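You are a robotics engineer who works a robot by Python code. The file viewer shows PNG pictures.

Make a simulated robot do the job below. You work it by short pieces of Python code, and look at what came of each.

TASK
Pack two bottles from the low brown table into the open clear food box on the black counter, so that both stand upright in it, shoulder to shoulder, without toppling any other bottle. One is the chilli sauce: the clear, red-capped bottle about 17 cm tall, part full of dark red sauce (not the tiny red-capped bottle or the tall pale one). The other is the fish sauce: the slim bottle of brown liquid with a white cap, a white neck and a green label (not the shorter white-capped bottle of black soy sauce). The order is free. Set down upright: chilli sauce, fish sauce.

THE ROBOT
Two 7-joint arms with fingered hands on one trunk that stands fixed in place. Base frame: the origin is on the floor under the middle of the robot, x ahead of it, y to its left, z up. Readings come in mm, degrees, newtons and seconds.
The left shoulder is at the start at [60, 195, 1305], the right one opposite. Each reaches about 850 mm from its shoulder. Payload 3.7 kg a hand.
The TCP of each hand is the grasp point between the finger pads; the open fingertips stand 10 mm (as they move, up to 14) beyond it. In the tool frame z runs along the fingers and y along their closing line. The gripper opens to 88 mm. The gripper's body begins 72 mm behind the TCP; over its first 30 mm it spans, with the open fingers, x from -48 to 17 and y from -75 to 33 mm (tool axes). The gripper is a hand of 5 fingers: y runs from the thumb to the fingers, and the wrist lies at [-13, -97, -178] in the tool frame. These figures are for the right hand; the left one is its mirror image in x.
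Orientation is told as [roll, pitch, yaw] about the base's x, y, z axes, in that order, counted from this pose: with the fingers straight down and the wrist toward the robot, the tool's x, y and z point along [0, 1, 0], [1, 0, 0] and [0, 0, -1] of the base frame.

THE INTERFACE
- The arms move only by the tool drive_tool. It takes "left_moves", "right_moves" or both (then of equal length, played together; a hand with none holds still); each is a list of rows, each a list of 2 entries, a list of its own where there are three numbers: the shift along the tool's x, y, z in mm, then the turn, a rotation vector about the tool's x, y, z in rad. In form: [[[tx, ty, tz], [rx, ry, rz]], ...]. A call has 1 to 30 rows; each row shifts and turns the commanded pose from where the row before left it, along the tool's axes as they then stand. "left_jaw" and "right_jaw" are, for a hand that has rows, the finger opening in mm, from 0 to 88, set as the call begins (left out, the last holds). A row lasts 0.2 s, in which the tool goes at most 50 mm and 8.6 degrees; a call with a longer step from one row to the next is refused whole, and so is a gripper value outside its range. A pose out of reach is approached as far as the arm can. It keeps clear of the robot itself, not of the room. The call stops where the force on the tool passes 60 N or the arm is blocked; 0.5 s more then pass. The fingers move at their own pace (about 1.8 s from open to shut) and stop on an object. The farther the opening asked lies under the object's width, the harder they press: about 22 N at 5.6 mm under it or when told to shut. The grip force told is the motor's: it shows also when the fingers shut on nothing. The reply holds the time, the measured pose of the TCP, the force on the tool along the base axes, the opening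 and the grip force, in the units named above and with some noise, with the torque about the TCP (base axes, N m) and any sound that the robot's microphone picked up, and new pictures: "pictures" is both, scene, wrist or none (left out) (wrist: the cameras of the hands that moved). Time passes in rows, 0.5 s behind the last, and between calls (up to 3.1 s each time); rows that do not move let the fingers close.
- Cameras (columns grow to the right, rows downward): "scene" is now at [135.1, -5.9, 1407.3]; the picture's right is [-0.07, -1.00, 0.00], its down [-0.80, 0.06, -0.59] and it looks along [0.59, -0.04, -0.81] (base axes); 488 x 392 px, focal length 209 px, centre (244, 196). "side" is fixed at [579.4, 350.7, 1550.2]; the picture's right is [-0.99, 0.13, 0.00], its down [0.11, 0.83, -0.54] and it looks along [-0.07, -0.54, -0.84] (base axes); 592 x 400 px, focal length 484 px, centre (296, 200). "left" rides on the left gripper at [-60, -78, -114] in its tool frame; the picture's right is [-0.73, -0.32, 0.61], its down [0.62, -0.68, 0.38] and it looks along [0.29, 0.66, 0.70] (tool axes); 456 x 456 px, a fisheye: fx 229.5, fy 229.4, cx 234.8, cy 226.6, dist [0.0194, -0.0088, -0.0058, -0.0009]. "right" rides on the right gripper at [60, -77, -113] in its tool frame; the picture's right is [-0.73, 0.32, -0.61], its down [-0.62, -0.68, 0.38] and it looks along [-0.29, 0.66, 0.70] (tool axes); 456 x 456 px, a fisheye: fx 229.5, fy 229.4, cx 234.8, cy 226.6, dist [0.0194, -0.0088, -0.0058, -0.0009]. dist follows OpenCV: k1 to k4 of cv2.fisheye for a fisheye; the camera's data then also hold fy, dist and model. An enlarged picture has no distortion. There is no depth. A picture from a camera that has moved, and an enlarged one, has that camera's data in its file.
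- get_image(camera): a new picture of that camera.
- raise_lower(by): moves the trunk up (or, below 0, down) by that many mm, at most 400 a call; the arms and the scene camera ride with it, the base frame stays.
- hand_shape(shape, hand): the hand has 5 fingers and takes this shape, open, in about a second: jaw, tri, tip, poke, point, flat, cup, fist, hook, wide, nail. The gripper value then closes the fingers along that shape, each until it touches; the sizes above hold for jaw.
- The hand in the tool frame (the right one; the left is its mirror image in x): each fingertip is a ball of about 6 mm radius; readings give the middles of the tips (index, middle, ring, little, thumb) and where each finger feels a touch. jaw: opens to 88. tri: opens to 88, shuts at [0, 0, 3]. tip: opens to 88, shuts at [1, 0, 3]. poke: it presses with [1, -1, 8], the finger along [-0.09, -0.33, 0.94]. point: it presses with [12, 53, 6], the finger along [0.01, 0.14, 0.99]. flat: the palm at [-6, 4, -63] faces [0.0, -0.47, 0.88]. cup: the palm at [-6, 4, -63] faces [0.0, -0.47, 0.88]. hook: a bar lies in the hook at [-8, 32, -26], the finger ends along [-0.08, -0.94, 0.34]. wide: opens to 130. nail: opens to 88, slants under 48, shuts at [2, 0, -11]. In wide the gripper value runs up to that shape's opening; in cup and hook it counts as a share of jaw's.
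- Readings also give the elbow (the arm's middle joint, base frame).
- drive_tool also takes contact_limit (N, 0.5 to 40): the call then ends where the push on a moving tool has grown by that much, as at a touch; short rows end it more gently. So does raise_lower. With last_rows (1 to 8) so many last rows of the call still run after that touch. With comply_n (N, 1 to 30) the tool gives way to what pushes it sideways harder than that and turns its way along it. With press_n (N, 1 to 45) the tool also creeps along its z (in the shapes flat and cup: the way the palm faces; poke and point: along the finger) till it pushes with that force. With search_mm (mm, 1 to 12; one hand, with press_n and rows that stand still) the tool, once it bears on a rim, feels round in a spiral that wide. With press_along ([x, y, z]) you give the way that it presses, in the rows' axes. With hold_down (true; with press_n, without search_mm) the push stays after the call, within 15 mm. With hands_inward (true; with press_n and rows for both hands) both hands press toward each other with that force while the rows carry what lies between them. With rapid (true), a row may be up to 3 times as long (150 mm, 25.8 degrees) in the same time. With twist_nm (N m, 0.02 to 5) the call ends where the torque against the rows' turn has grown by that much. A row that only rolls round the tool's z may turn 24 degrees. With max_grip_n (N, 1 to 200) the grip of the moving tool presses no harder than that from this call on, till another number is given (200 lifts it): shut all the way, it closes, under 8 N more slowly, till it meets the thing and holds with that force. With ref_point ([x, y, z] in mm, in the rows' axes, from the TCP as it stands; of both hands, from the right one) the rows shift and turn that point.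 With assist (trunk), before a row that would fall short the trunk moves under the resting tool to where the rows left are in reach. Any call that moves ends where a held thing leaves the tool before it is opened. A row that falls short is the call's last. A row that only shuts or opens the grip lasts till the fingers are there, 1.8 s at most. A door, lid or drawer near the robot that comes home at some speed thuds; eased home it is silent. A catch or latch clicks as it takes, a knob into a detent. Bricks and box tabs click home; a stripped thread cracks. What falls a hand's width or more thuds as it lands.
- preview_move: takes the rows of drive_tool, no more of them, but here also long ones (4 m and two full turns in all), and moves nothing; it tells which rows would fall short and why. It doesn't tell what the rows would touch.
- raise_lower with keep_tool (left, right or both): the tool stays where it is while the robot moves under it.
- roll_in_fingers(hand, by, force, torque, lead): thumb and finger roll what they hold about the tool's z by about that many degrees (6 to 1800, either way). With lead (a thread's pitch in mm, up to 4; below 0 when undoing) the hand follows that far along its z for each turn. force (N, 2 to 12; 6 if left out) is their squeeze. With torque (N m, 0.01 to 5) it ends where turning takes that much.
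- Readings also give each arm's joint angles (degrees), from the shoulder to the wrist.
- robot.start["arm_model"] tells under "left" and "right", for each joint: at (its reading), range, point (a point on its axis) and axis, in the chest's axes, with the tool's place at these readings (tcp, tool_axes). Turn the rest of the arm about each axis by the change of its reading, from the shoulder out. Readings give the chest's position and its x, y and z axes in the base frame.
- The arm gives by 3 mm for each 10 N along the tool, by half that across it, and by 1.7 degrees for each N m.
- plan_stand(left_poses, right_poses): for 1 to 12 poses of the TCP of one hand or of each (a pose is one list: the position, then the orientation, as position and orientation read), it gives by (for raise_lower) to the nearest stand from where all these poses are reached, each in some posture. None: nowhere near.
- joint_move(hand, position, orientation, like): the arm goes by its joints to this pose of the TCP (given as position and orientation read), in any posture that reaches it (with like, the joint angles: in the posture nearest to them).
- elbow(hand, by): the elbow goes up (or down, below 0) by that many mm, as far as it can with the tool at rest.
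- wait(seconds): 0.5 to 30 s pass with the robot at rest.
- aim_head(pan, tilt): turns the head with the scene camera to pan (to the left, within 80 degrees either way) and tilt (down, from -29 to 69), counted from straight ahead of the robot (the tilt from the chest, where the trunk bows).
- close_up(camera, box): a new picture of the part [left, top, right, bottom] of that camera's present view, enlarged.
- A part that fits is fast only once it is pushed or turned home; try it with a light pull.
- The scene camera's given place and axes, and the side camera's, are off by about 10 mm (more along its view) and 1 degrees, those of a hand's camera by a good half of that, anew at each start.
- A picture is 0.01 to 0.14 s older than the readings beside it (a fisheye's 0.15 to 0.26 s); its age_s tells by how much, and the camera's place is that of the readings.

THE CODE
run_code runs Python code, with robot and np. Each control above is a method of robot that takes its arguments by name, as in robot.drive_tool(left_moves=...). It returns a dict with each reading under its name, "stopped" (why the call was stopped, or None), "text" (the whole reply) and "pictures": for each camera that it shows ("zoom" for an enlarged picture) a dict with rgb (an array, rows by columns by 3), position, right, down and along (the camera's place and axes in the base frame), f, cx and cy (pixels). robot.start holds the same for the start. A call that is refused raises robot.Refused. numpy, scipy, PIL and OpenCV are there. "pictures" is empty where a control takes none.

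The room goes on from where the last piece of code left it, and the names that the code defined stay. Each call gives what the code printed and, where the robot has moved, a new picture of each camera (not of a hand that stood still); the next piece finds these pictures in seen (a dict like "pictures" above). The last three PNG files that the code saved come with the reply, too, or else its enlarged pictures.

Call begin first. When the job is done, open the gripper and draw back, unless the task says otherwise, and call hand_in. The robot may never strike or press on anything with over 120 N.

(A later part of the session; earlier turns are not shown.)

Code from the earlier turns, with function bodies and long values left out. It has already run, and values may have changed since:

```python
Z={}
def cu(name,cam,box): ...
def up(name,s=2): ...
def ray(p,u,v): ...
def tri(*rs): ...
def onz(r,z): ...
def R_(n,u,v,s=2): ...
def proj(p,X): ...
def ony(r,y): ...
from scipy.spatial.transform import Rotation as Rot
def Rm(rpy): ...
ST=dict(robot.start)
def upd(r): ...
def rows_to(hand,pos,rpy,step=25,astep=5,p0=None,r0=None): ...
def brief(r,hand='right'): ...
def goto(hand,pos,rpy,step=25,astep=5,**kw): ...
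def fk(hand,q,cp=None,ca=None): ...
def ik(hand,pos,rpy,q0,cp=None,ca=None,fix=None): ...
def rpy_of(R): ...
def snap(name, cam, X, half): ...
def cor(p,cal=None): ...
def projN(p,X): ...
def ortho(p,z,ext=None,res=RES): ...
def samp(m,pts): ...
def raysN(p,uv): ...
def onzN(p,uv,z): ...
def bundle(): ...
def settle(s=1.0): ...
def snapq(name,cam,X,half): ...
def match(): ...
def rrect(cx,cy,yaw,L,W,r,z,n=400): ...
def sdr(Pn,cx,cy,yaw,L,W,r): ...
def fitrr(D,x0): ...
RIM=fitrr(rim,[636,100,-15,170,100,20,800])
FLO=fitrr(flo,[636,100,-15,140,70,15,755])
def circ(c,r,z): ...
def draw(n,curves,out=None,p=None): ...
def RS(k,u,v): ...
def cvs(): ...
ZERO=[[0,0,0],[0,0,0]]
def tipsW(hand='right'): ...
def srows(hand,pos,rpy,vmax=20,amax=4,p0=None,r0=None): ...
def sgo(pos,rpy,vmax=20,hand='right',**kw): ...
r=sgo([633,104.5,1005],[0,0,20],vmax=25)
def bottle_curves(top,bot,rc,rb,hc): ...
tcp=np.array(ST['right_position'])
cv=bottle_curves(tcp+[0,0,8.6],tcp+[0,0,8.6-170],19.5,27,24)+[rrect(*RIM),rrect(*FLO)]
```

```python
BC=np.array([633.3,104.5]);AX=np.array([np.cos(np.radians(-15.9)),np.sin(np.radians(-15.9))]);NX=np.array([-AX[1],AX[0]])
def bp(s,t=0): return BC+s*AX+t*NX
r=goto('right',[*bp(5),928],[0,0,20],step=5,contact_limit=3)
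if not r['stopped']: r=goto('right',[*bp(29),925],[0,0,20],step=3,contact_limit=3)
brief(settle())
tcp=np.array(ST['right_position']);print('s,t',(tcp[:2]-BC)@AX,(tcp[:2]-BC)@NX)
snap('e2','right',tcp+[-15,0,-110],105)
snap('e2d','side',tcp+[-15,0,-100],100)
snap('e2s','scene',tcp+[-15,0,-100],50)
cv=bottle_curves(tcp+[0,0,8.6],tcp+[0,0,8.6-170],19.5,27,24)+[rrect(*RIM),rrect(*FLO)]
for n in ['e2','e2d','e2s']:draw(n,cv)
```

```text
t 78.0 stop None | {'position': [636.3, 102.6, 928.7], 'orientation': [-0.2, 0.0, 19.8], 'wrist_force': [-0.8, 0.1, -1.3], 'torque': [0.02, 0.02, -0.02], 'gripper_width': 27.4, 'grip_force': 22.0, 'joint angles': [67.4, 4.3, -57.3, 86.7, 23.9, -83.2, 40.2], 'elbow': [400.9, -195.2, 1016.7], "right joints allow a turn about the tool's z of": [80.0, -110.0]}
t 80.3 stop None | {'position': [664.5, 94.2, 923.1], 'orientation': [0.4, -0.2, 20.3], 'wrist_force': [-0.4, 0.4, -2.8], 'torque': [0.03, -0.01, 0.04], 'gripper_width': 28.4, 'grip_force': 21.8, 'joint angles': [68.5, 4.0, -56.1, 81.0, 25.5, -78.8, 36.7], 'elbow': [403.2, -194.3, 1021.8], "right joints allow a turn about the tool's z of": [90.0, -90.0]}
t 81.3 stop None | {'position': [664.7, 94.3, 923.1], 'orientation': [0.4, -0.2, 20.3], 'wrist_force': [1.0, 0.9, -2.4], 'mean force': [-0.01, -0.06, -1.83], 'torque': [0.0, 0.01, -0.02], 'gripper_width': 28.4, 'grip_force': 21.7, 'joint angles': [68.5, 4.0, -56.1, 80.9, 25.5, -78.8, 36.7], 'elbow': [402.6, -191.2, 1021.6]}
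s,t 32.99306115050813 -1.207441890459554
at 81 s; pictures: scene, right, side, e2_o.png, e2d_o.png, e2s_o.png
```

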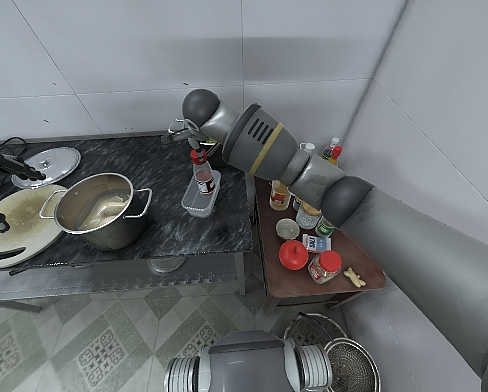

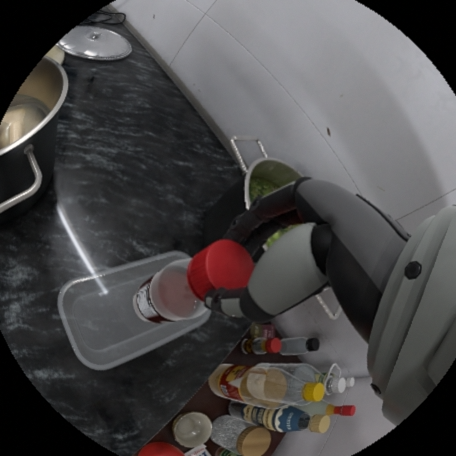

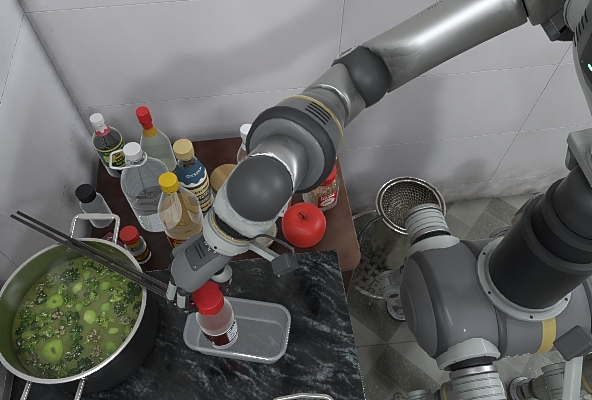

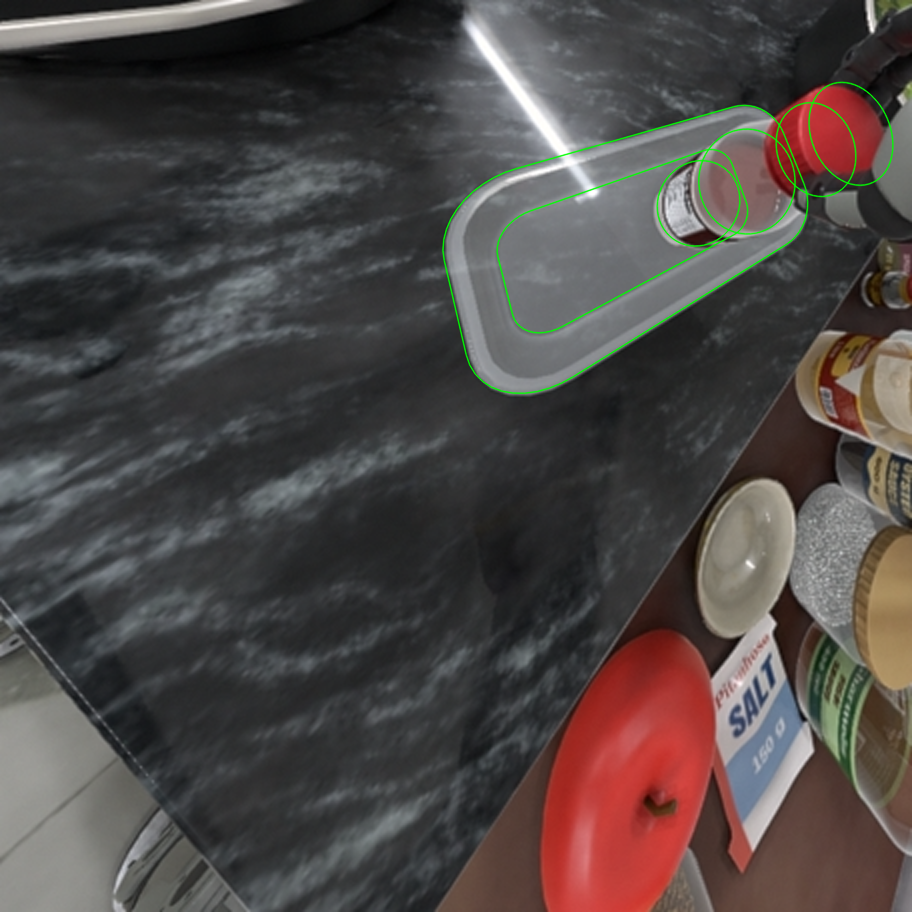

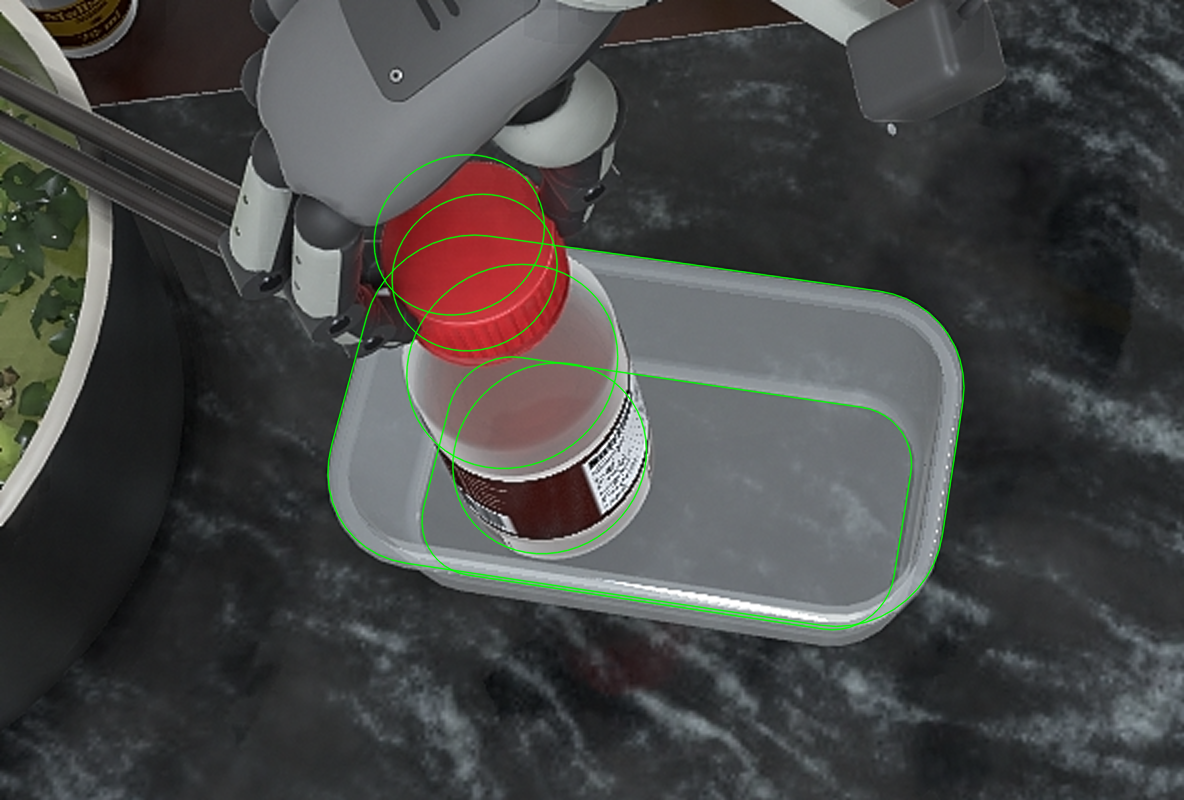

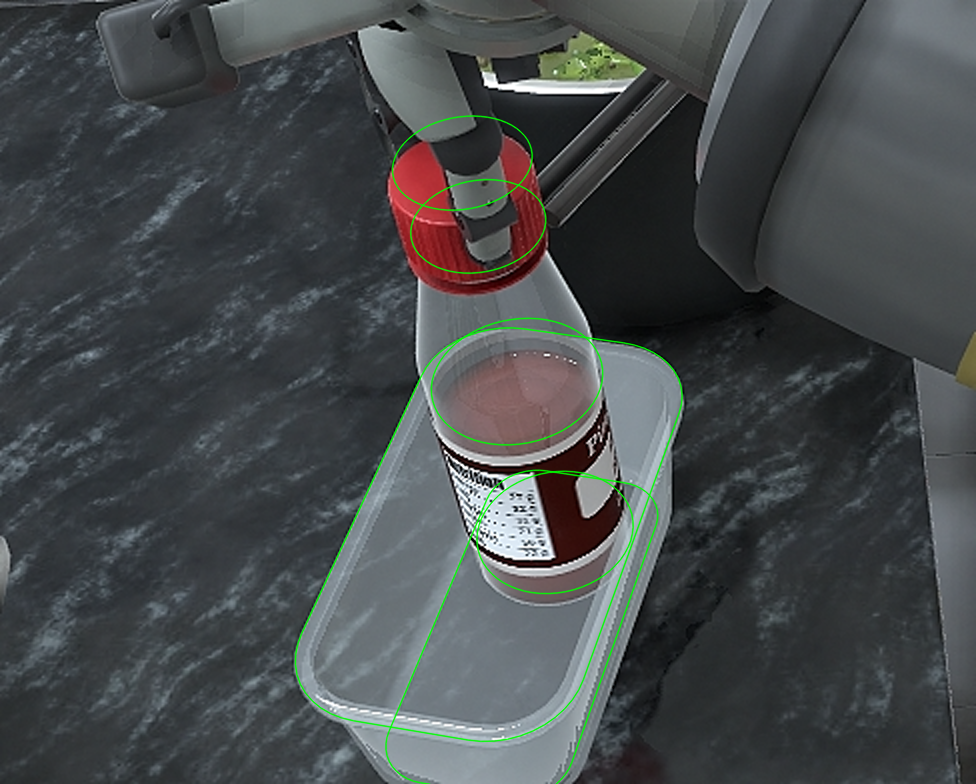

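```python
r=upd(robot.drive_tool(right_moves=[[[0,0,0.8],[0,0,0]]]*18,contact_limit=2.5));brief(r)
brief(settle())
tcp=np.array(ST['right_position']);print('s,t',(tcp[:2]-BC)@AX,(tcp[:2]-BC)@NX,ST.get('right_touch'))
```

```text
t 83.1 stop stopped in row 6 (right hand): the force on the tool changed by as much as was asked; the commanded pose now lies on the row's line, as far along as the tool got | {'position': [663.5, 96.1, 922.3], 'orientation': [0.4, -0.2, 20.3], 'wrist_force': [-0.9, 0.1, -1.8], 'torque': [-0.02, 0.04, 0.0], 'gripper_width': 28.4, 'grip_force': 21.8, 'joint angles': [68.4, 3.9, -56.2, 80.9, 25.3, -78.8, 36.8], 'elbow': [402.5, -194.0, 1021.1], "right joints allow a turn about the tool's z of": [90.0, -90.0]}
t 84.1 stop None | {'position': [663.5, 96.3, 922.4], 'orientation': [0.4, -0.2, 20.3], 'wrist_force': [-0.8, 1.1, -2.0], 'mean force': [-0.05, 0.3, -1.88], 'torque': [-0.01, 0.01, -0.01], 'gripper_width': 28.4, 'grip_force': 22.1, 'joint angles': [68.4, 3.9, -56.2, 80.9, 25.3, -78.8, 36.8], 'elbow': [402.5, -194.0, 1021.1]}
s,t 31.29105314166417 0.3872896662079367 [[5.6, 18.0, 3.5], [-6.0, 19.6, 3.3], None, None, [0.4, -19.3, 1.3]]
at 84 s; pictures: scene, side
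```

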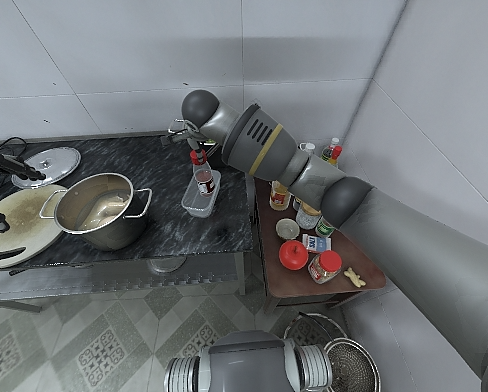

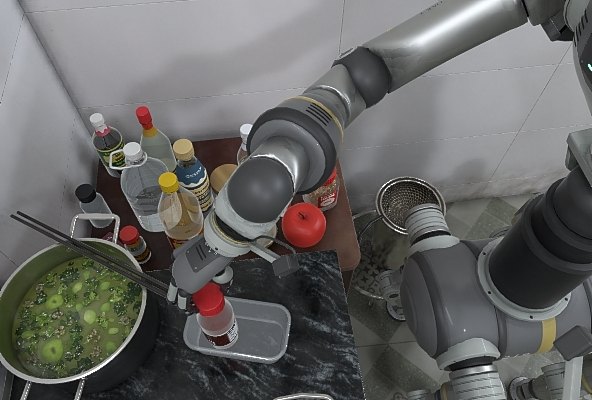

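```python
def setdown(nmax=10,thr=-0.3,dz=1.0):
    for i in range(nmax):
        r=upd(robot.drive_tool(right_moves=[[[0,0,dz],[0,0,0]]]+[ZERO]*4))
        f=r['right_mean force'];print(r['right_position'],f,r['stopped'])
        if f[2]>thr or r['stopped']: break
    return r
r=setdown(8)
```

```text
[662.8, 95.7, 921.5] [-0.12, -0.31, 1.38] None
at 85 s; pictures: scene, side
```

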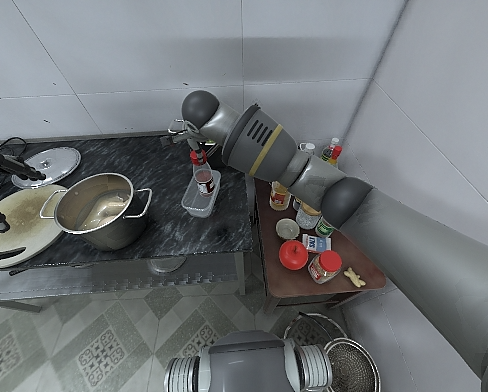

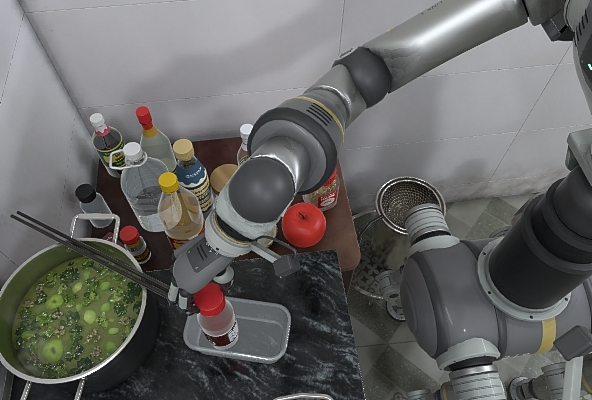

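```python
r=upd(robot.drive_tool(right_moves=[ZERO]*4,right_jaw=0,max_grip_n=6));brief(r)
r=upd(robot.drive_tool(right_moves=[ZERO]*4,right_jaw=44));brief(r)
r=upd(robot.drive_tool(right_moves=[ZERO]*3,right_jaw=58));brief(r);print(r.get('right_touch'))
tcp=np.array(ST['right_position'])
snap('e3','right',tcp+[0,0,-60],75)
snap('e3d','side',tcp+[-15,0,-100],100)
```

```text
t 86.3 stop None | {'position': [662.9, 95.7, 921.6], 'orientation': [0.4, -0.3, 20.3], 'wrist_force': [0.5, 0.0, 4.1], 'mean force': [0.24, -0.02, 2.51], 'torque': [-0.02, -0.06, -0.02], 'gripper_width': 31.8, 'grip_force': 6.1, 'joint angles': [68.2, 3.9, -56.2, 81.1, 25.1, -78.7, 36.9], 'elbow': [401.2, -194.3, 1018.8], "right joints allow a turn about the tool's z of": [90.0, -90.0]}
t 88.5 stop None | {'position': [662.8, 95.8, 921.6], 'orientation': [0.4, -0.2, 20.3], 'wrist_force': [-0.3, -1.1, -0.6], 'mean force': [-0.03, 0.13, 0.46], 'torque': [0.0, 0.01, 0.02], 'gripper_width': 44.5, 'grip_force': 0.1, 'joint angles': [68.3, 3.9, -56.2, 81.1, 25.2, -78.8, 36.9], 'elbow': [402.6, -192.1, 1019.4], "right joints allow a turn about the tool's z of": [90.0, -90.0]}
t 89.7 stop None | {'position': [662.9, 95.7, 921.6], 'orientation': [0.3, -0.2, 20.3], 'wrist_force': [-0.5, 0.3, -0.2], 'mean force': [0.13, 0.04, 0.12], 'torque': [-0.01, 0.0, 0.0], 'gripper_width': 58.2, 'grip_force': 0.1, 'joint angles': [68.3, 3.9, -56.2, 81.1, 25.2, -78.8, 36.9], 'elbow': [402.6, -192.1, 1019.4], "right joints allow a turn about the tool's z of": [90.0, -90.0]}
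None
at 90 s; pictures: scene, right, side, e3.png, e3d.png
```

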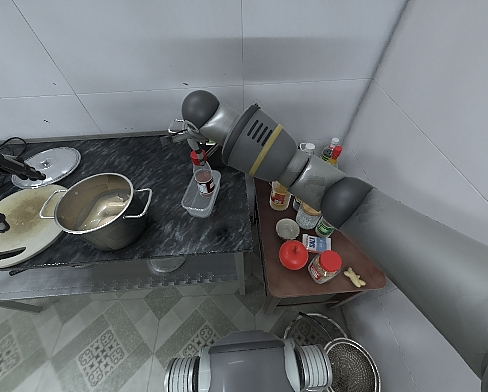

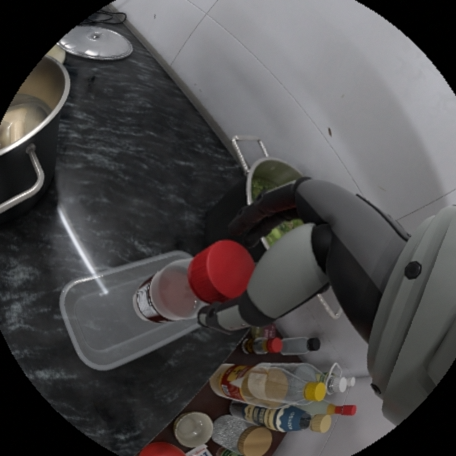

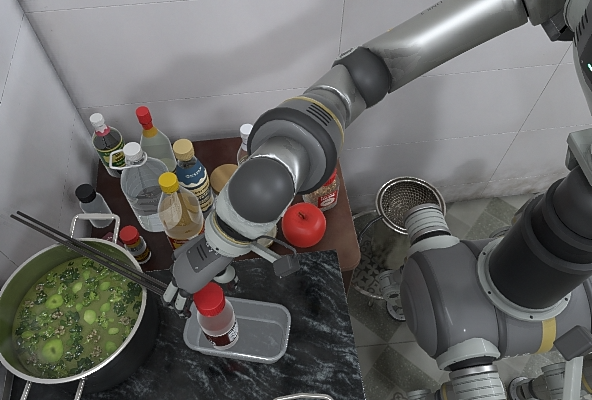

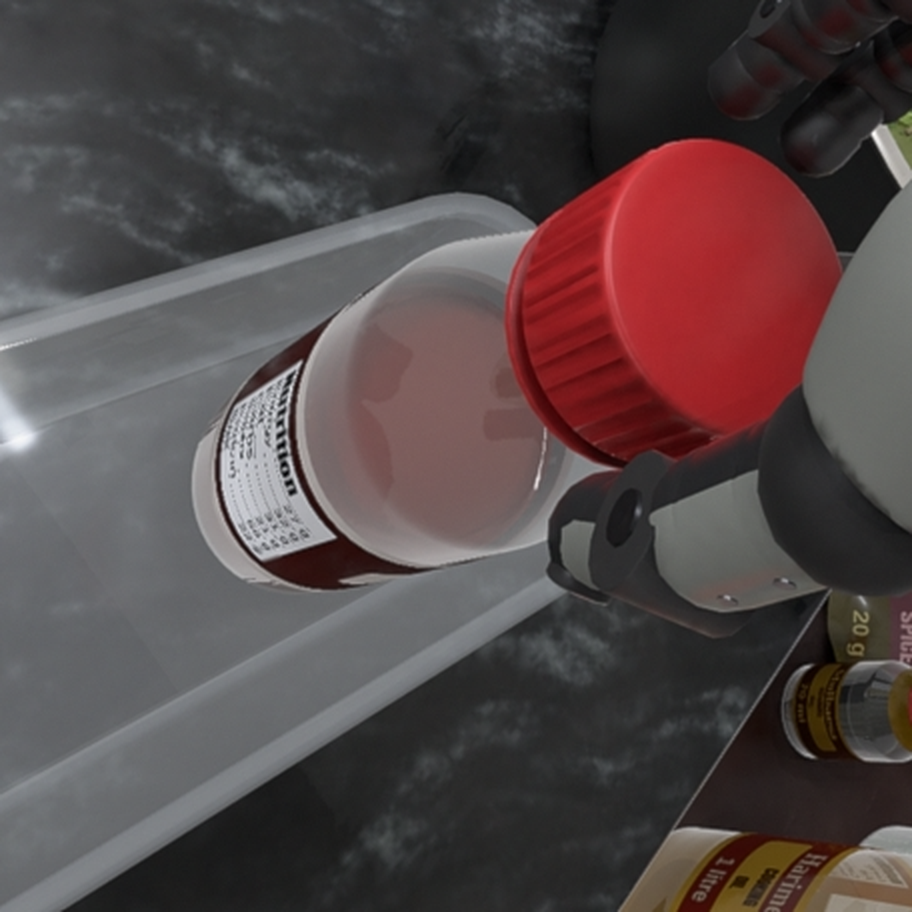

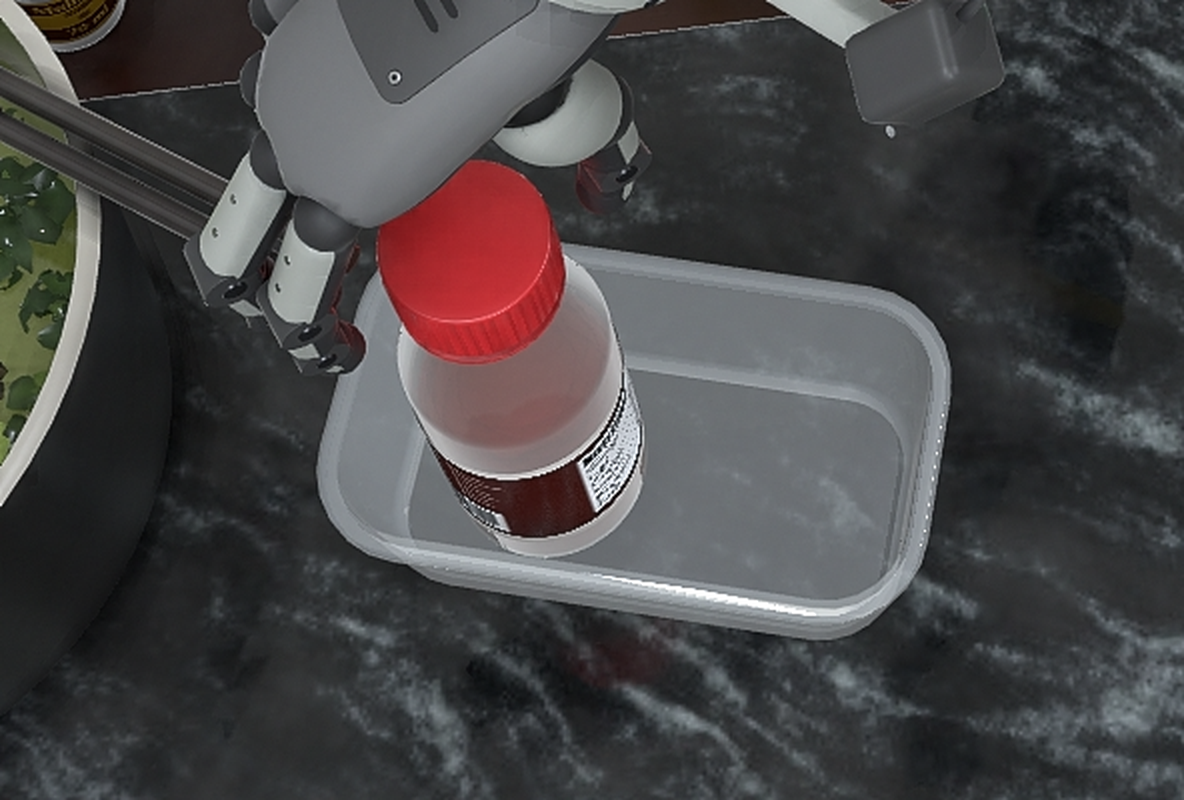

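```python
r=goto('right',[662.8,95.7,990],[0,0,20],step=6,contact_limit=4)
r=sgo([590,30,990],[0,0,10]);brief(settle())
C2=np.array([661.5,96.5,928.])
snap('f1','right',C2+[-10,0,-80],80)
r=sgo([590,-200,960],[0,0,0],vmax=30);brief(settle())
snap('f1d','side',C2+[-15,0,-100],100)
snap('f1s','scene',C2+[-15,0,-100],50)
cv=bottle_curves(C2,C2+[0,0,-173],19.5,27,24)+[rrect(*RIM),rrect(*FLO)]
for n in ['f1','f1d','f1s']:draw(n,cv)
```

```text
t 93.0 stop None | {'position': [663.5, 94.1, 988.7], 'orientation': [0.0, 0.0, 19.9], 'wrist_force': [0.2, -0.1, 0.3], 'torque': [-0.05, 0.02, 0.01], 'gripper_width': 58.2, 'grip_force': 0.1, 'joint angles': [73.7, 2.7, -52.9, 83.4, 28.1, -87.0, 36.4], 'elbow': [420.3, -185.3, 1050.4], "right joints allow a turn about the tool's z of": [90.0, -100.0]}
t 95.1 stop None | {'position': [592.7, 32.0, 990.6], 'orientation': [-0.1, 0.1, 9.9], 'wrist_force': [-1.1, 0.5, 0.3], 'torque': [-0.02, 0.0, 0.01], 'gripper_width': 58.2, 'grip_force': 0.1, 'joint angles': [69.2, 14.4, -55.5, 107.6, 27.3, -100.2, 52.8], 'elbow': [400.9, -253.9, 1026.5], "right joints allow a turn about the tool's z of": [120.0, -210.0]}
  touch None
t 96.1 stop None | {'position': [592.5, 32.4, 990.8], 'orientation': [-0.1, 0.1, 10.0], 'wrist_force': [-0.3, -0.2, 0.8], 'mean force': [-0.23, 0.08, 0.03], 'torque': [0.0, 0.01, -0.01], 'gripper_width': 58.2, 'grip_force': 0.0, 'joint angles': [69.2, 14.3, -55.5, 107.6, 27.3, -100.3, 52.8], 'elbow': [401.8, -254.3, 1026.1]}
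t 98.9 stop None | {'position': [583.9, -200.1, 959.7], 'orientation': [-0.2, 0.0, 0.0], 'wrist_force': [0.1, 0.1, 0.2], 'torque': [-0.04, 0.01, 0.01], 'gripper_width': 58.2, 'grip_force': 0.2, 'joint angles': [54.0, 47.1, -39.1, 120.0, 36.9, -88.7, 47.4], 'elbow': [291.8, -425.6, 1029.3], "right joints allow a turn about the tool's z of": [110.0, -220.0]}
  touch None
t 99.9 stop None | {'position': [583.9, -200.1, 959.8], 'orientation': [-0.2, -0.1, 0.0], 'wrist_force': [-0.1, -0.2, -0.4], 'mean force': [0.02, 0.11, 0.07], 'torque': [-0.01, 0.01, 0.0], 'gripper_width': 58.2, 'grip_force': 0.0, 'joint angles': [54.0, 47.1, -39.1, 120.0, 36.9, -88.7, 47.4], 'elbow': [291.8, -425.6, 1029.3]}
at 100 s; pictures: scene, right, side, f1_o.png, f1d_o.png, f1s_o.png
```

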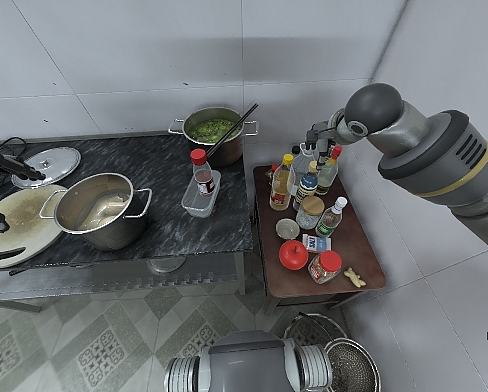

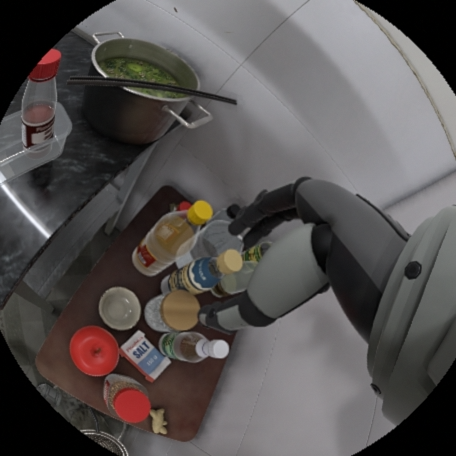

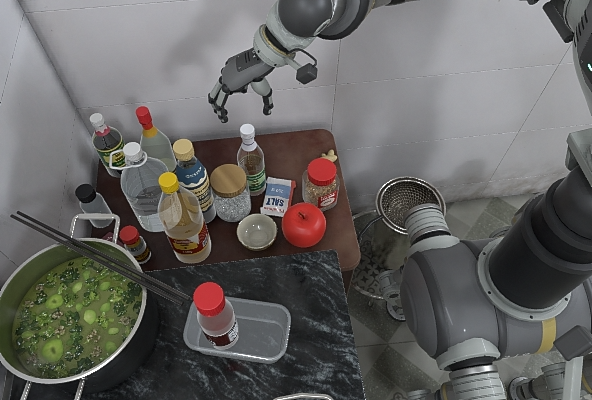

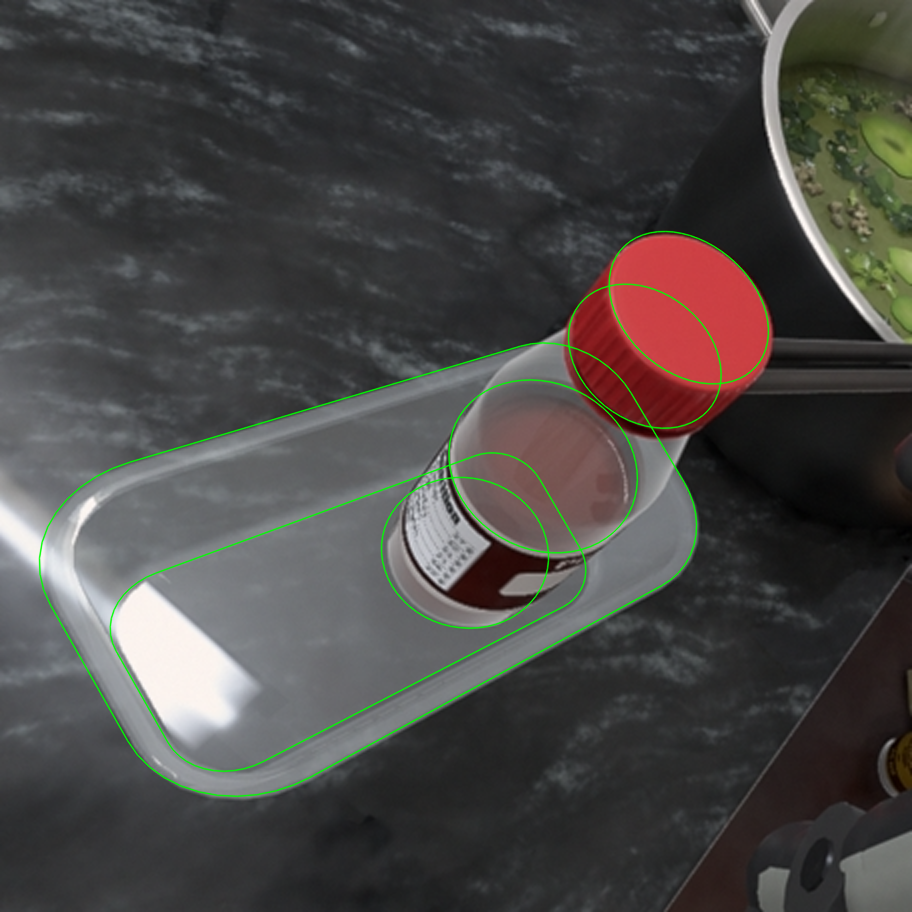

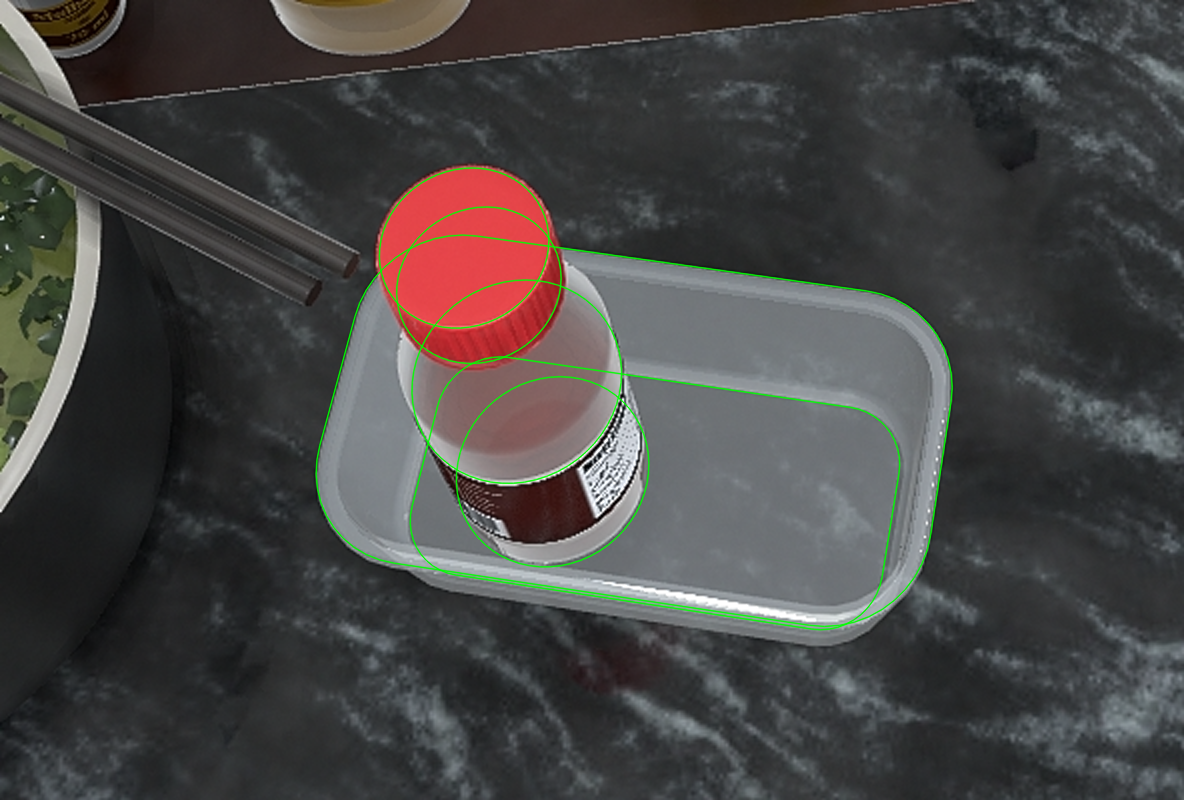

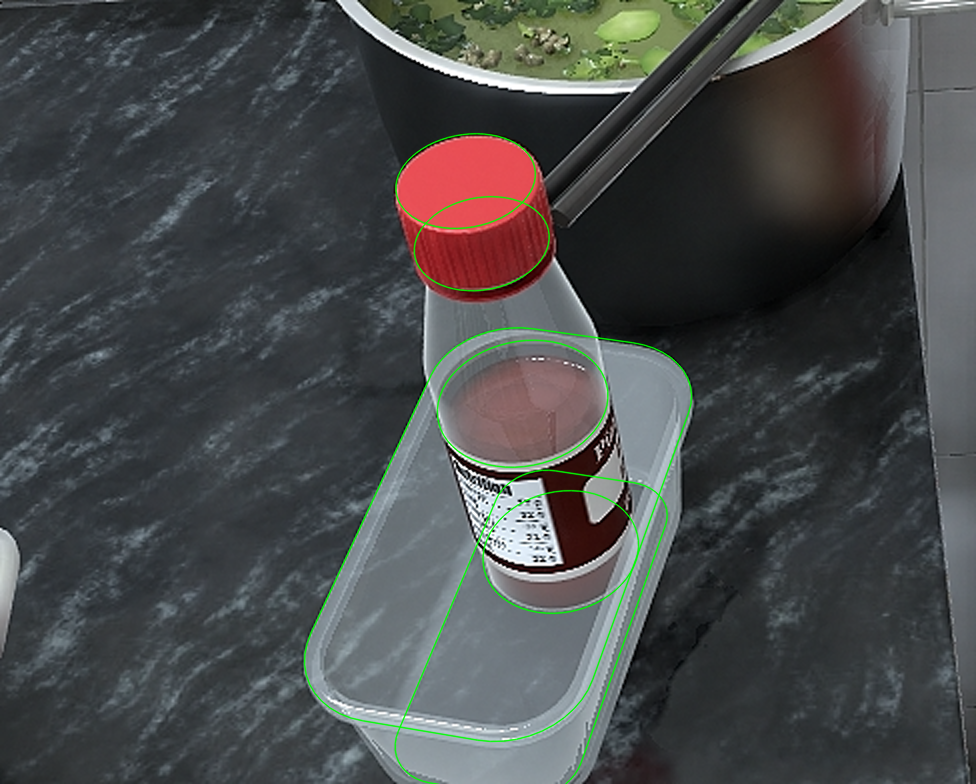

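```python
print('mirror of cap in side view',projN(cor(Z['f1d']),np.array([661.5,96.5,2*752-915.]))*2)
r=upd(robot.elbow(hand='right',by=-90));brief(r)
r=sgo([586,-290,880],[0,0,-10],vmax=25)
if r['right_elbow'][1]<-400: r=upd(robot.elbow(hand='right',by=-40));brief(r)
r=sgo([588,-345.5,810],[0,0,-10],vmax=20)
brief(settle())
FI=np.array([588.4,-345.6,753.2])
snap('g1','right',FI+[0,0,-30],70)
snap('g1d','side',FI+[0,0,10],50)
cv=bottle_curves(FI,FI+[0,0,-221],15,30,18)
for n in ['g1','g1d']:draw(n,cv)
```

```text
mirror of cap in side view [612.71816596 623.50132797]
t 101.0 stop None | {'position': [586.8, -199.3, 960.2], 'orientation': [0.0, 0.2, 0.1], 'wrist_force': [1.0, 0.5, -0.4], 'torque': [-0.02, -0.05, -0.04], 'gripper_width': 58.2, 'grip_force': 0.1, 'joint angles': [40.7, 26.3, -15.4, 120.0, 22.5, -101.2, 25.8], 'elbow': [284.2, -334.5, 945.3]}
t 103.0 stop None | {'position': [586.9, -290.4, 878.6], 'orientation': [-0.3, -0.1, -10.1], 'wrist_force': [0.3, -0.1, -0.3], 'torque': [-0.04, -0.04, -0.01], 'gripper_width': 58.2, 'grip_force': 0.1, 'joint angles': [27.9, 31.6, -7.4, 112.7, 19.6, -85.8, 26.1], 'elbow': [217.7, -366.1, 930.5], "right joints allow a turn about the tool's z of": [210.0, -210.0]}
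  touch None
t 104.8 stop None | {'position': [586.9, -346.7, 812.6], 'orientation': [0.3, 0.1, -10.0], 'wrist_force': [-0.1, -0.1, -0.7], 'torque': [-0.02, -0.01, -0.03], 'gripper_width': 58.2, 'grip_force': 0.1, 'joint angles': [21.8, 33.8, -3.6, 102.3, 23.0, -71.1, 20.5], 'elbow': [189.5, -380.4, 931.8], "right joints allow a turn about the tool's z of": [200.0, -190.0]}
  touch None
t 105.8 stop None | {'position': [587.0, -346.4, 812.7], 'orientation': [0.3, 0.1, -10.0], 'wrist_force': [-0.1, 0.6, -0.1], 'mean force': [0.17, -0.07, 0.12], 'torque': [0.01, -0.01, 0.01], 'gripper_width': 58.2, 'grip_force': 0.2, 'joint angles': [21.9, 33.7, -3.6, 102.3, 23.0, -71.1, 20.5], 'elbow': [189.5, -380.4, 931.8]}
at 106 s; pictures: scene, right, side, g1d.png, g1_o.png, g1d_o.png
```

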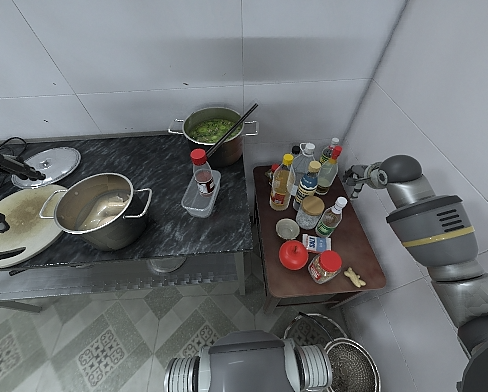

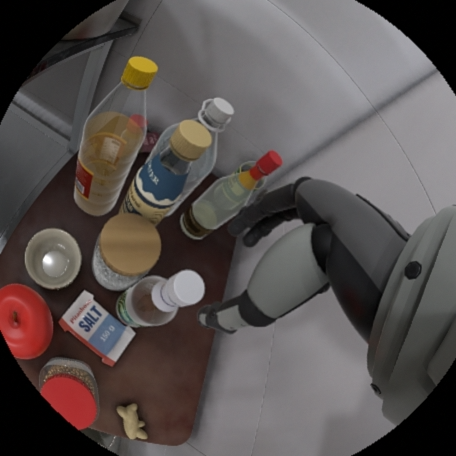

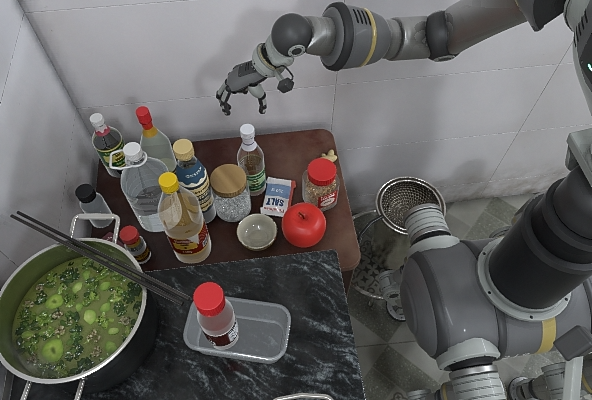

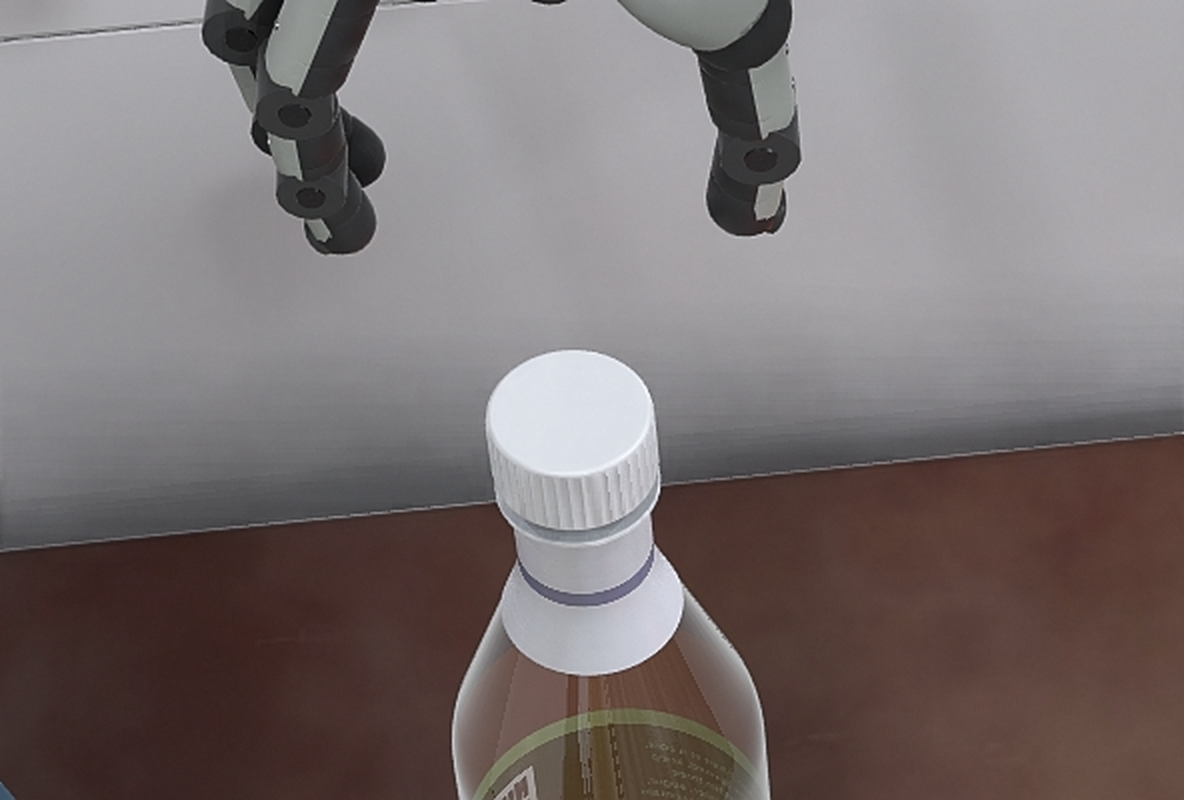

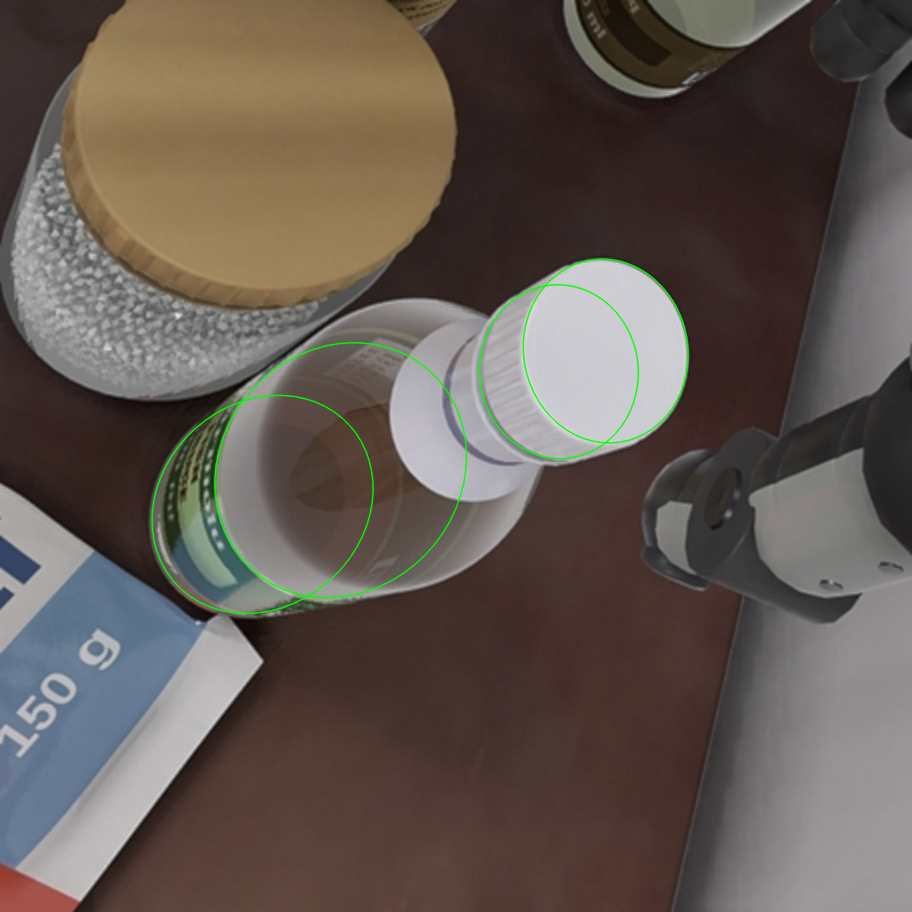

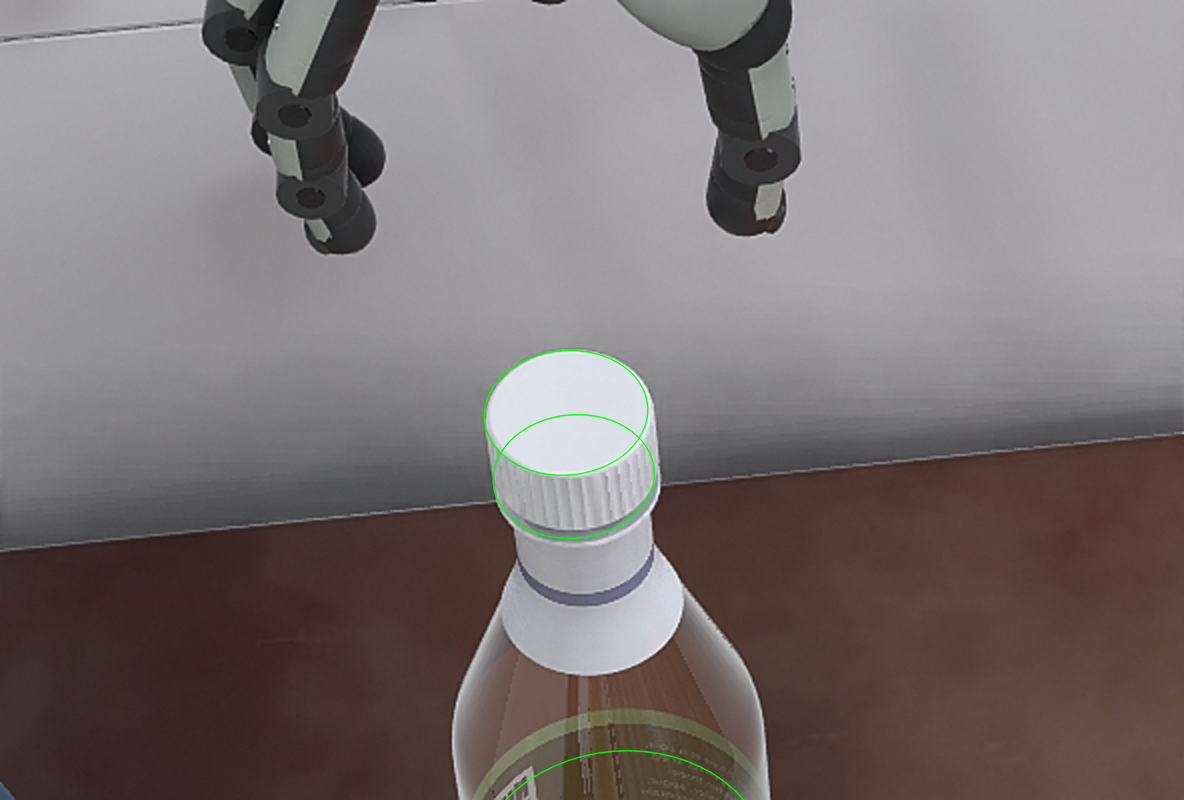

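```python
def fine(pos,rpy,tol=0.9,n=4,gain=0.6,**kw):
    for i in range(n):
        r=settle(0.5);p=np.array(r['right_position']);e=np.array(pos)-p
        if np.linalg.norm(e)<tol: break
        R=Rm(r['right_orientation'])
        r=upd(robot.drive_tool(right_moves=[[list(map(float,R.T@e*gain/2)),[0,0,0]]]*2,**kw))
        if r['stopped']: print(r['stopped']);break
    r=settle(0.5);brief(r);return r
FI=np.array([588.1,-345.6,753.2])
r=goto('right',[FI[0],FI[1],745],[0,0,-10],step=5,contact_limit=4)
r=fine([FI[0],FI[1],744],[0,0,-10])
snap('g2','right',FI,80)
snap('g2d','side',FI+[0,0,10],50)
T=tipsW()
cv=bottle_curves(FI,FI+[0,0,-221],15,30,16)+[circ(t,6,t[2]) for t in T[[0,1,4]]]
for n in ['g2','g2d']:draw(n,cv)
```

```text
t 108.9 stop None | {'position': [590.9, -346.2, 744.0], 'orientation': [0.2, 0.1, -10.0], 'wrist_force': [0.3, 0.6, 0.4], 'torque': [0.0, -0.01, -0.04], 'gripper_width': 58.2, 'grip_force': 0.1, 'joint angles': [20.6, 30.3, -5.9, 92.4, 19.8, -60.2, 18.8], 'elbow': [184.4, -362.2, 917.5], "right joints allow a turn about the tool's z of": [160.0, -130.0]}
t 110.9 stop None | {'position': [588.7, -345.2, 743.9], 'orientation': [0.3, 0.1, -10.0], 'wrist_force': [-0.3, -0.3, -0.1], 'mean force': [-0.3, -0.14, 0.14], 'torque': [0.02, 0.02, -0.04], 'gripper_width': 58.2, 'grip_force': 0.2, 'joint angles': [20.3, 30.3, -5.8, 92.7, 19.7, -60.3, 18.9], 'elbow': [183.3, -359.2, 917.9]}
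at 111 s; pictures: scene, right, side, g2d.png, g2_o.png, g2d_o.png
```

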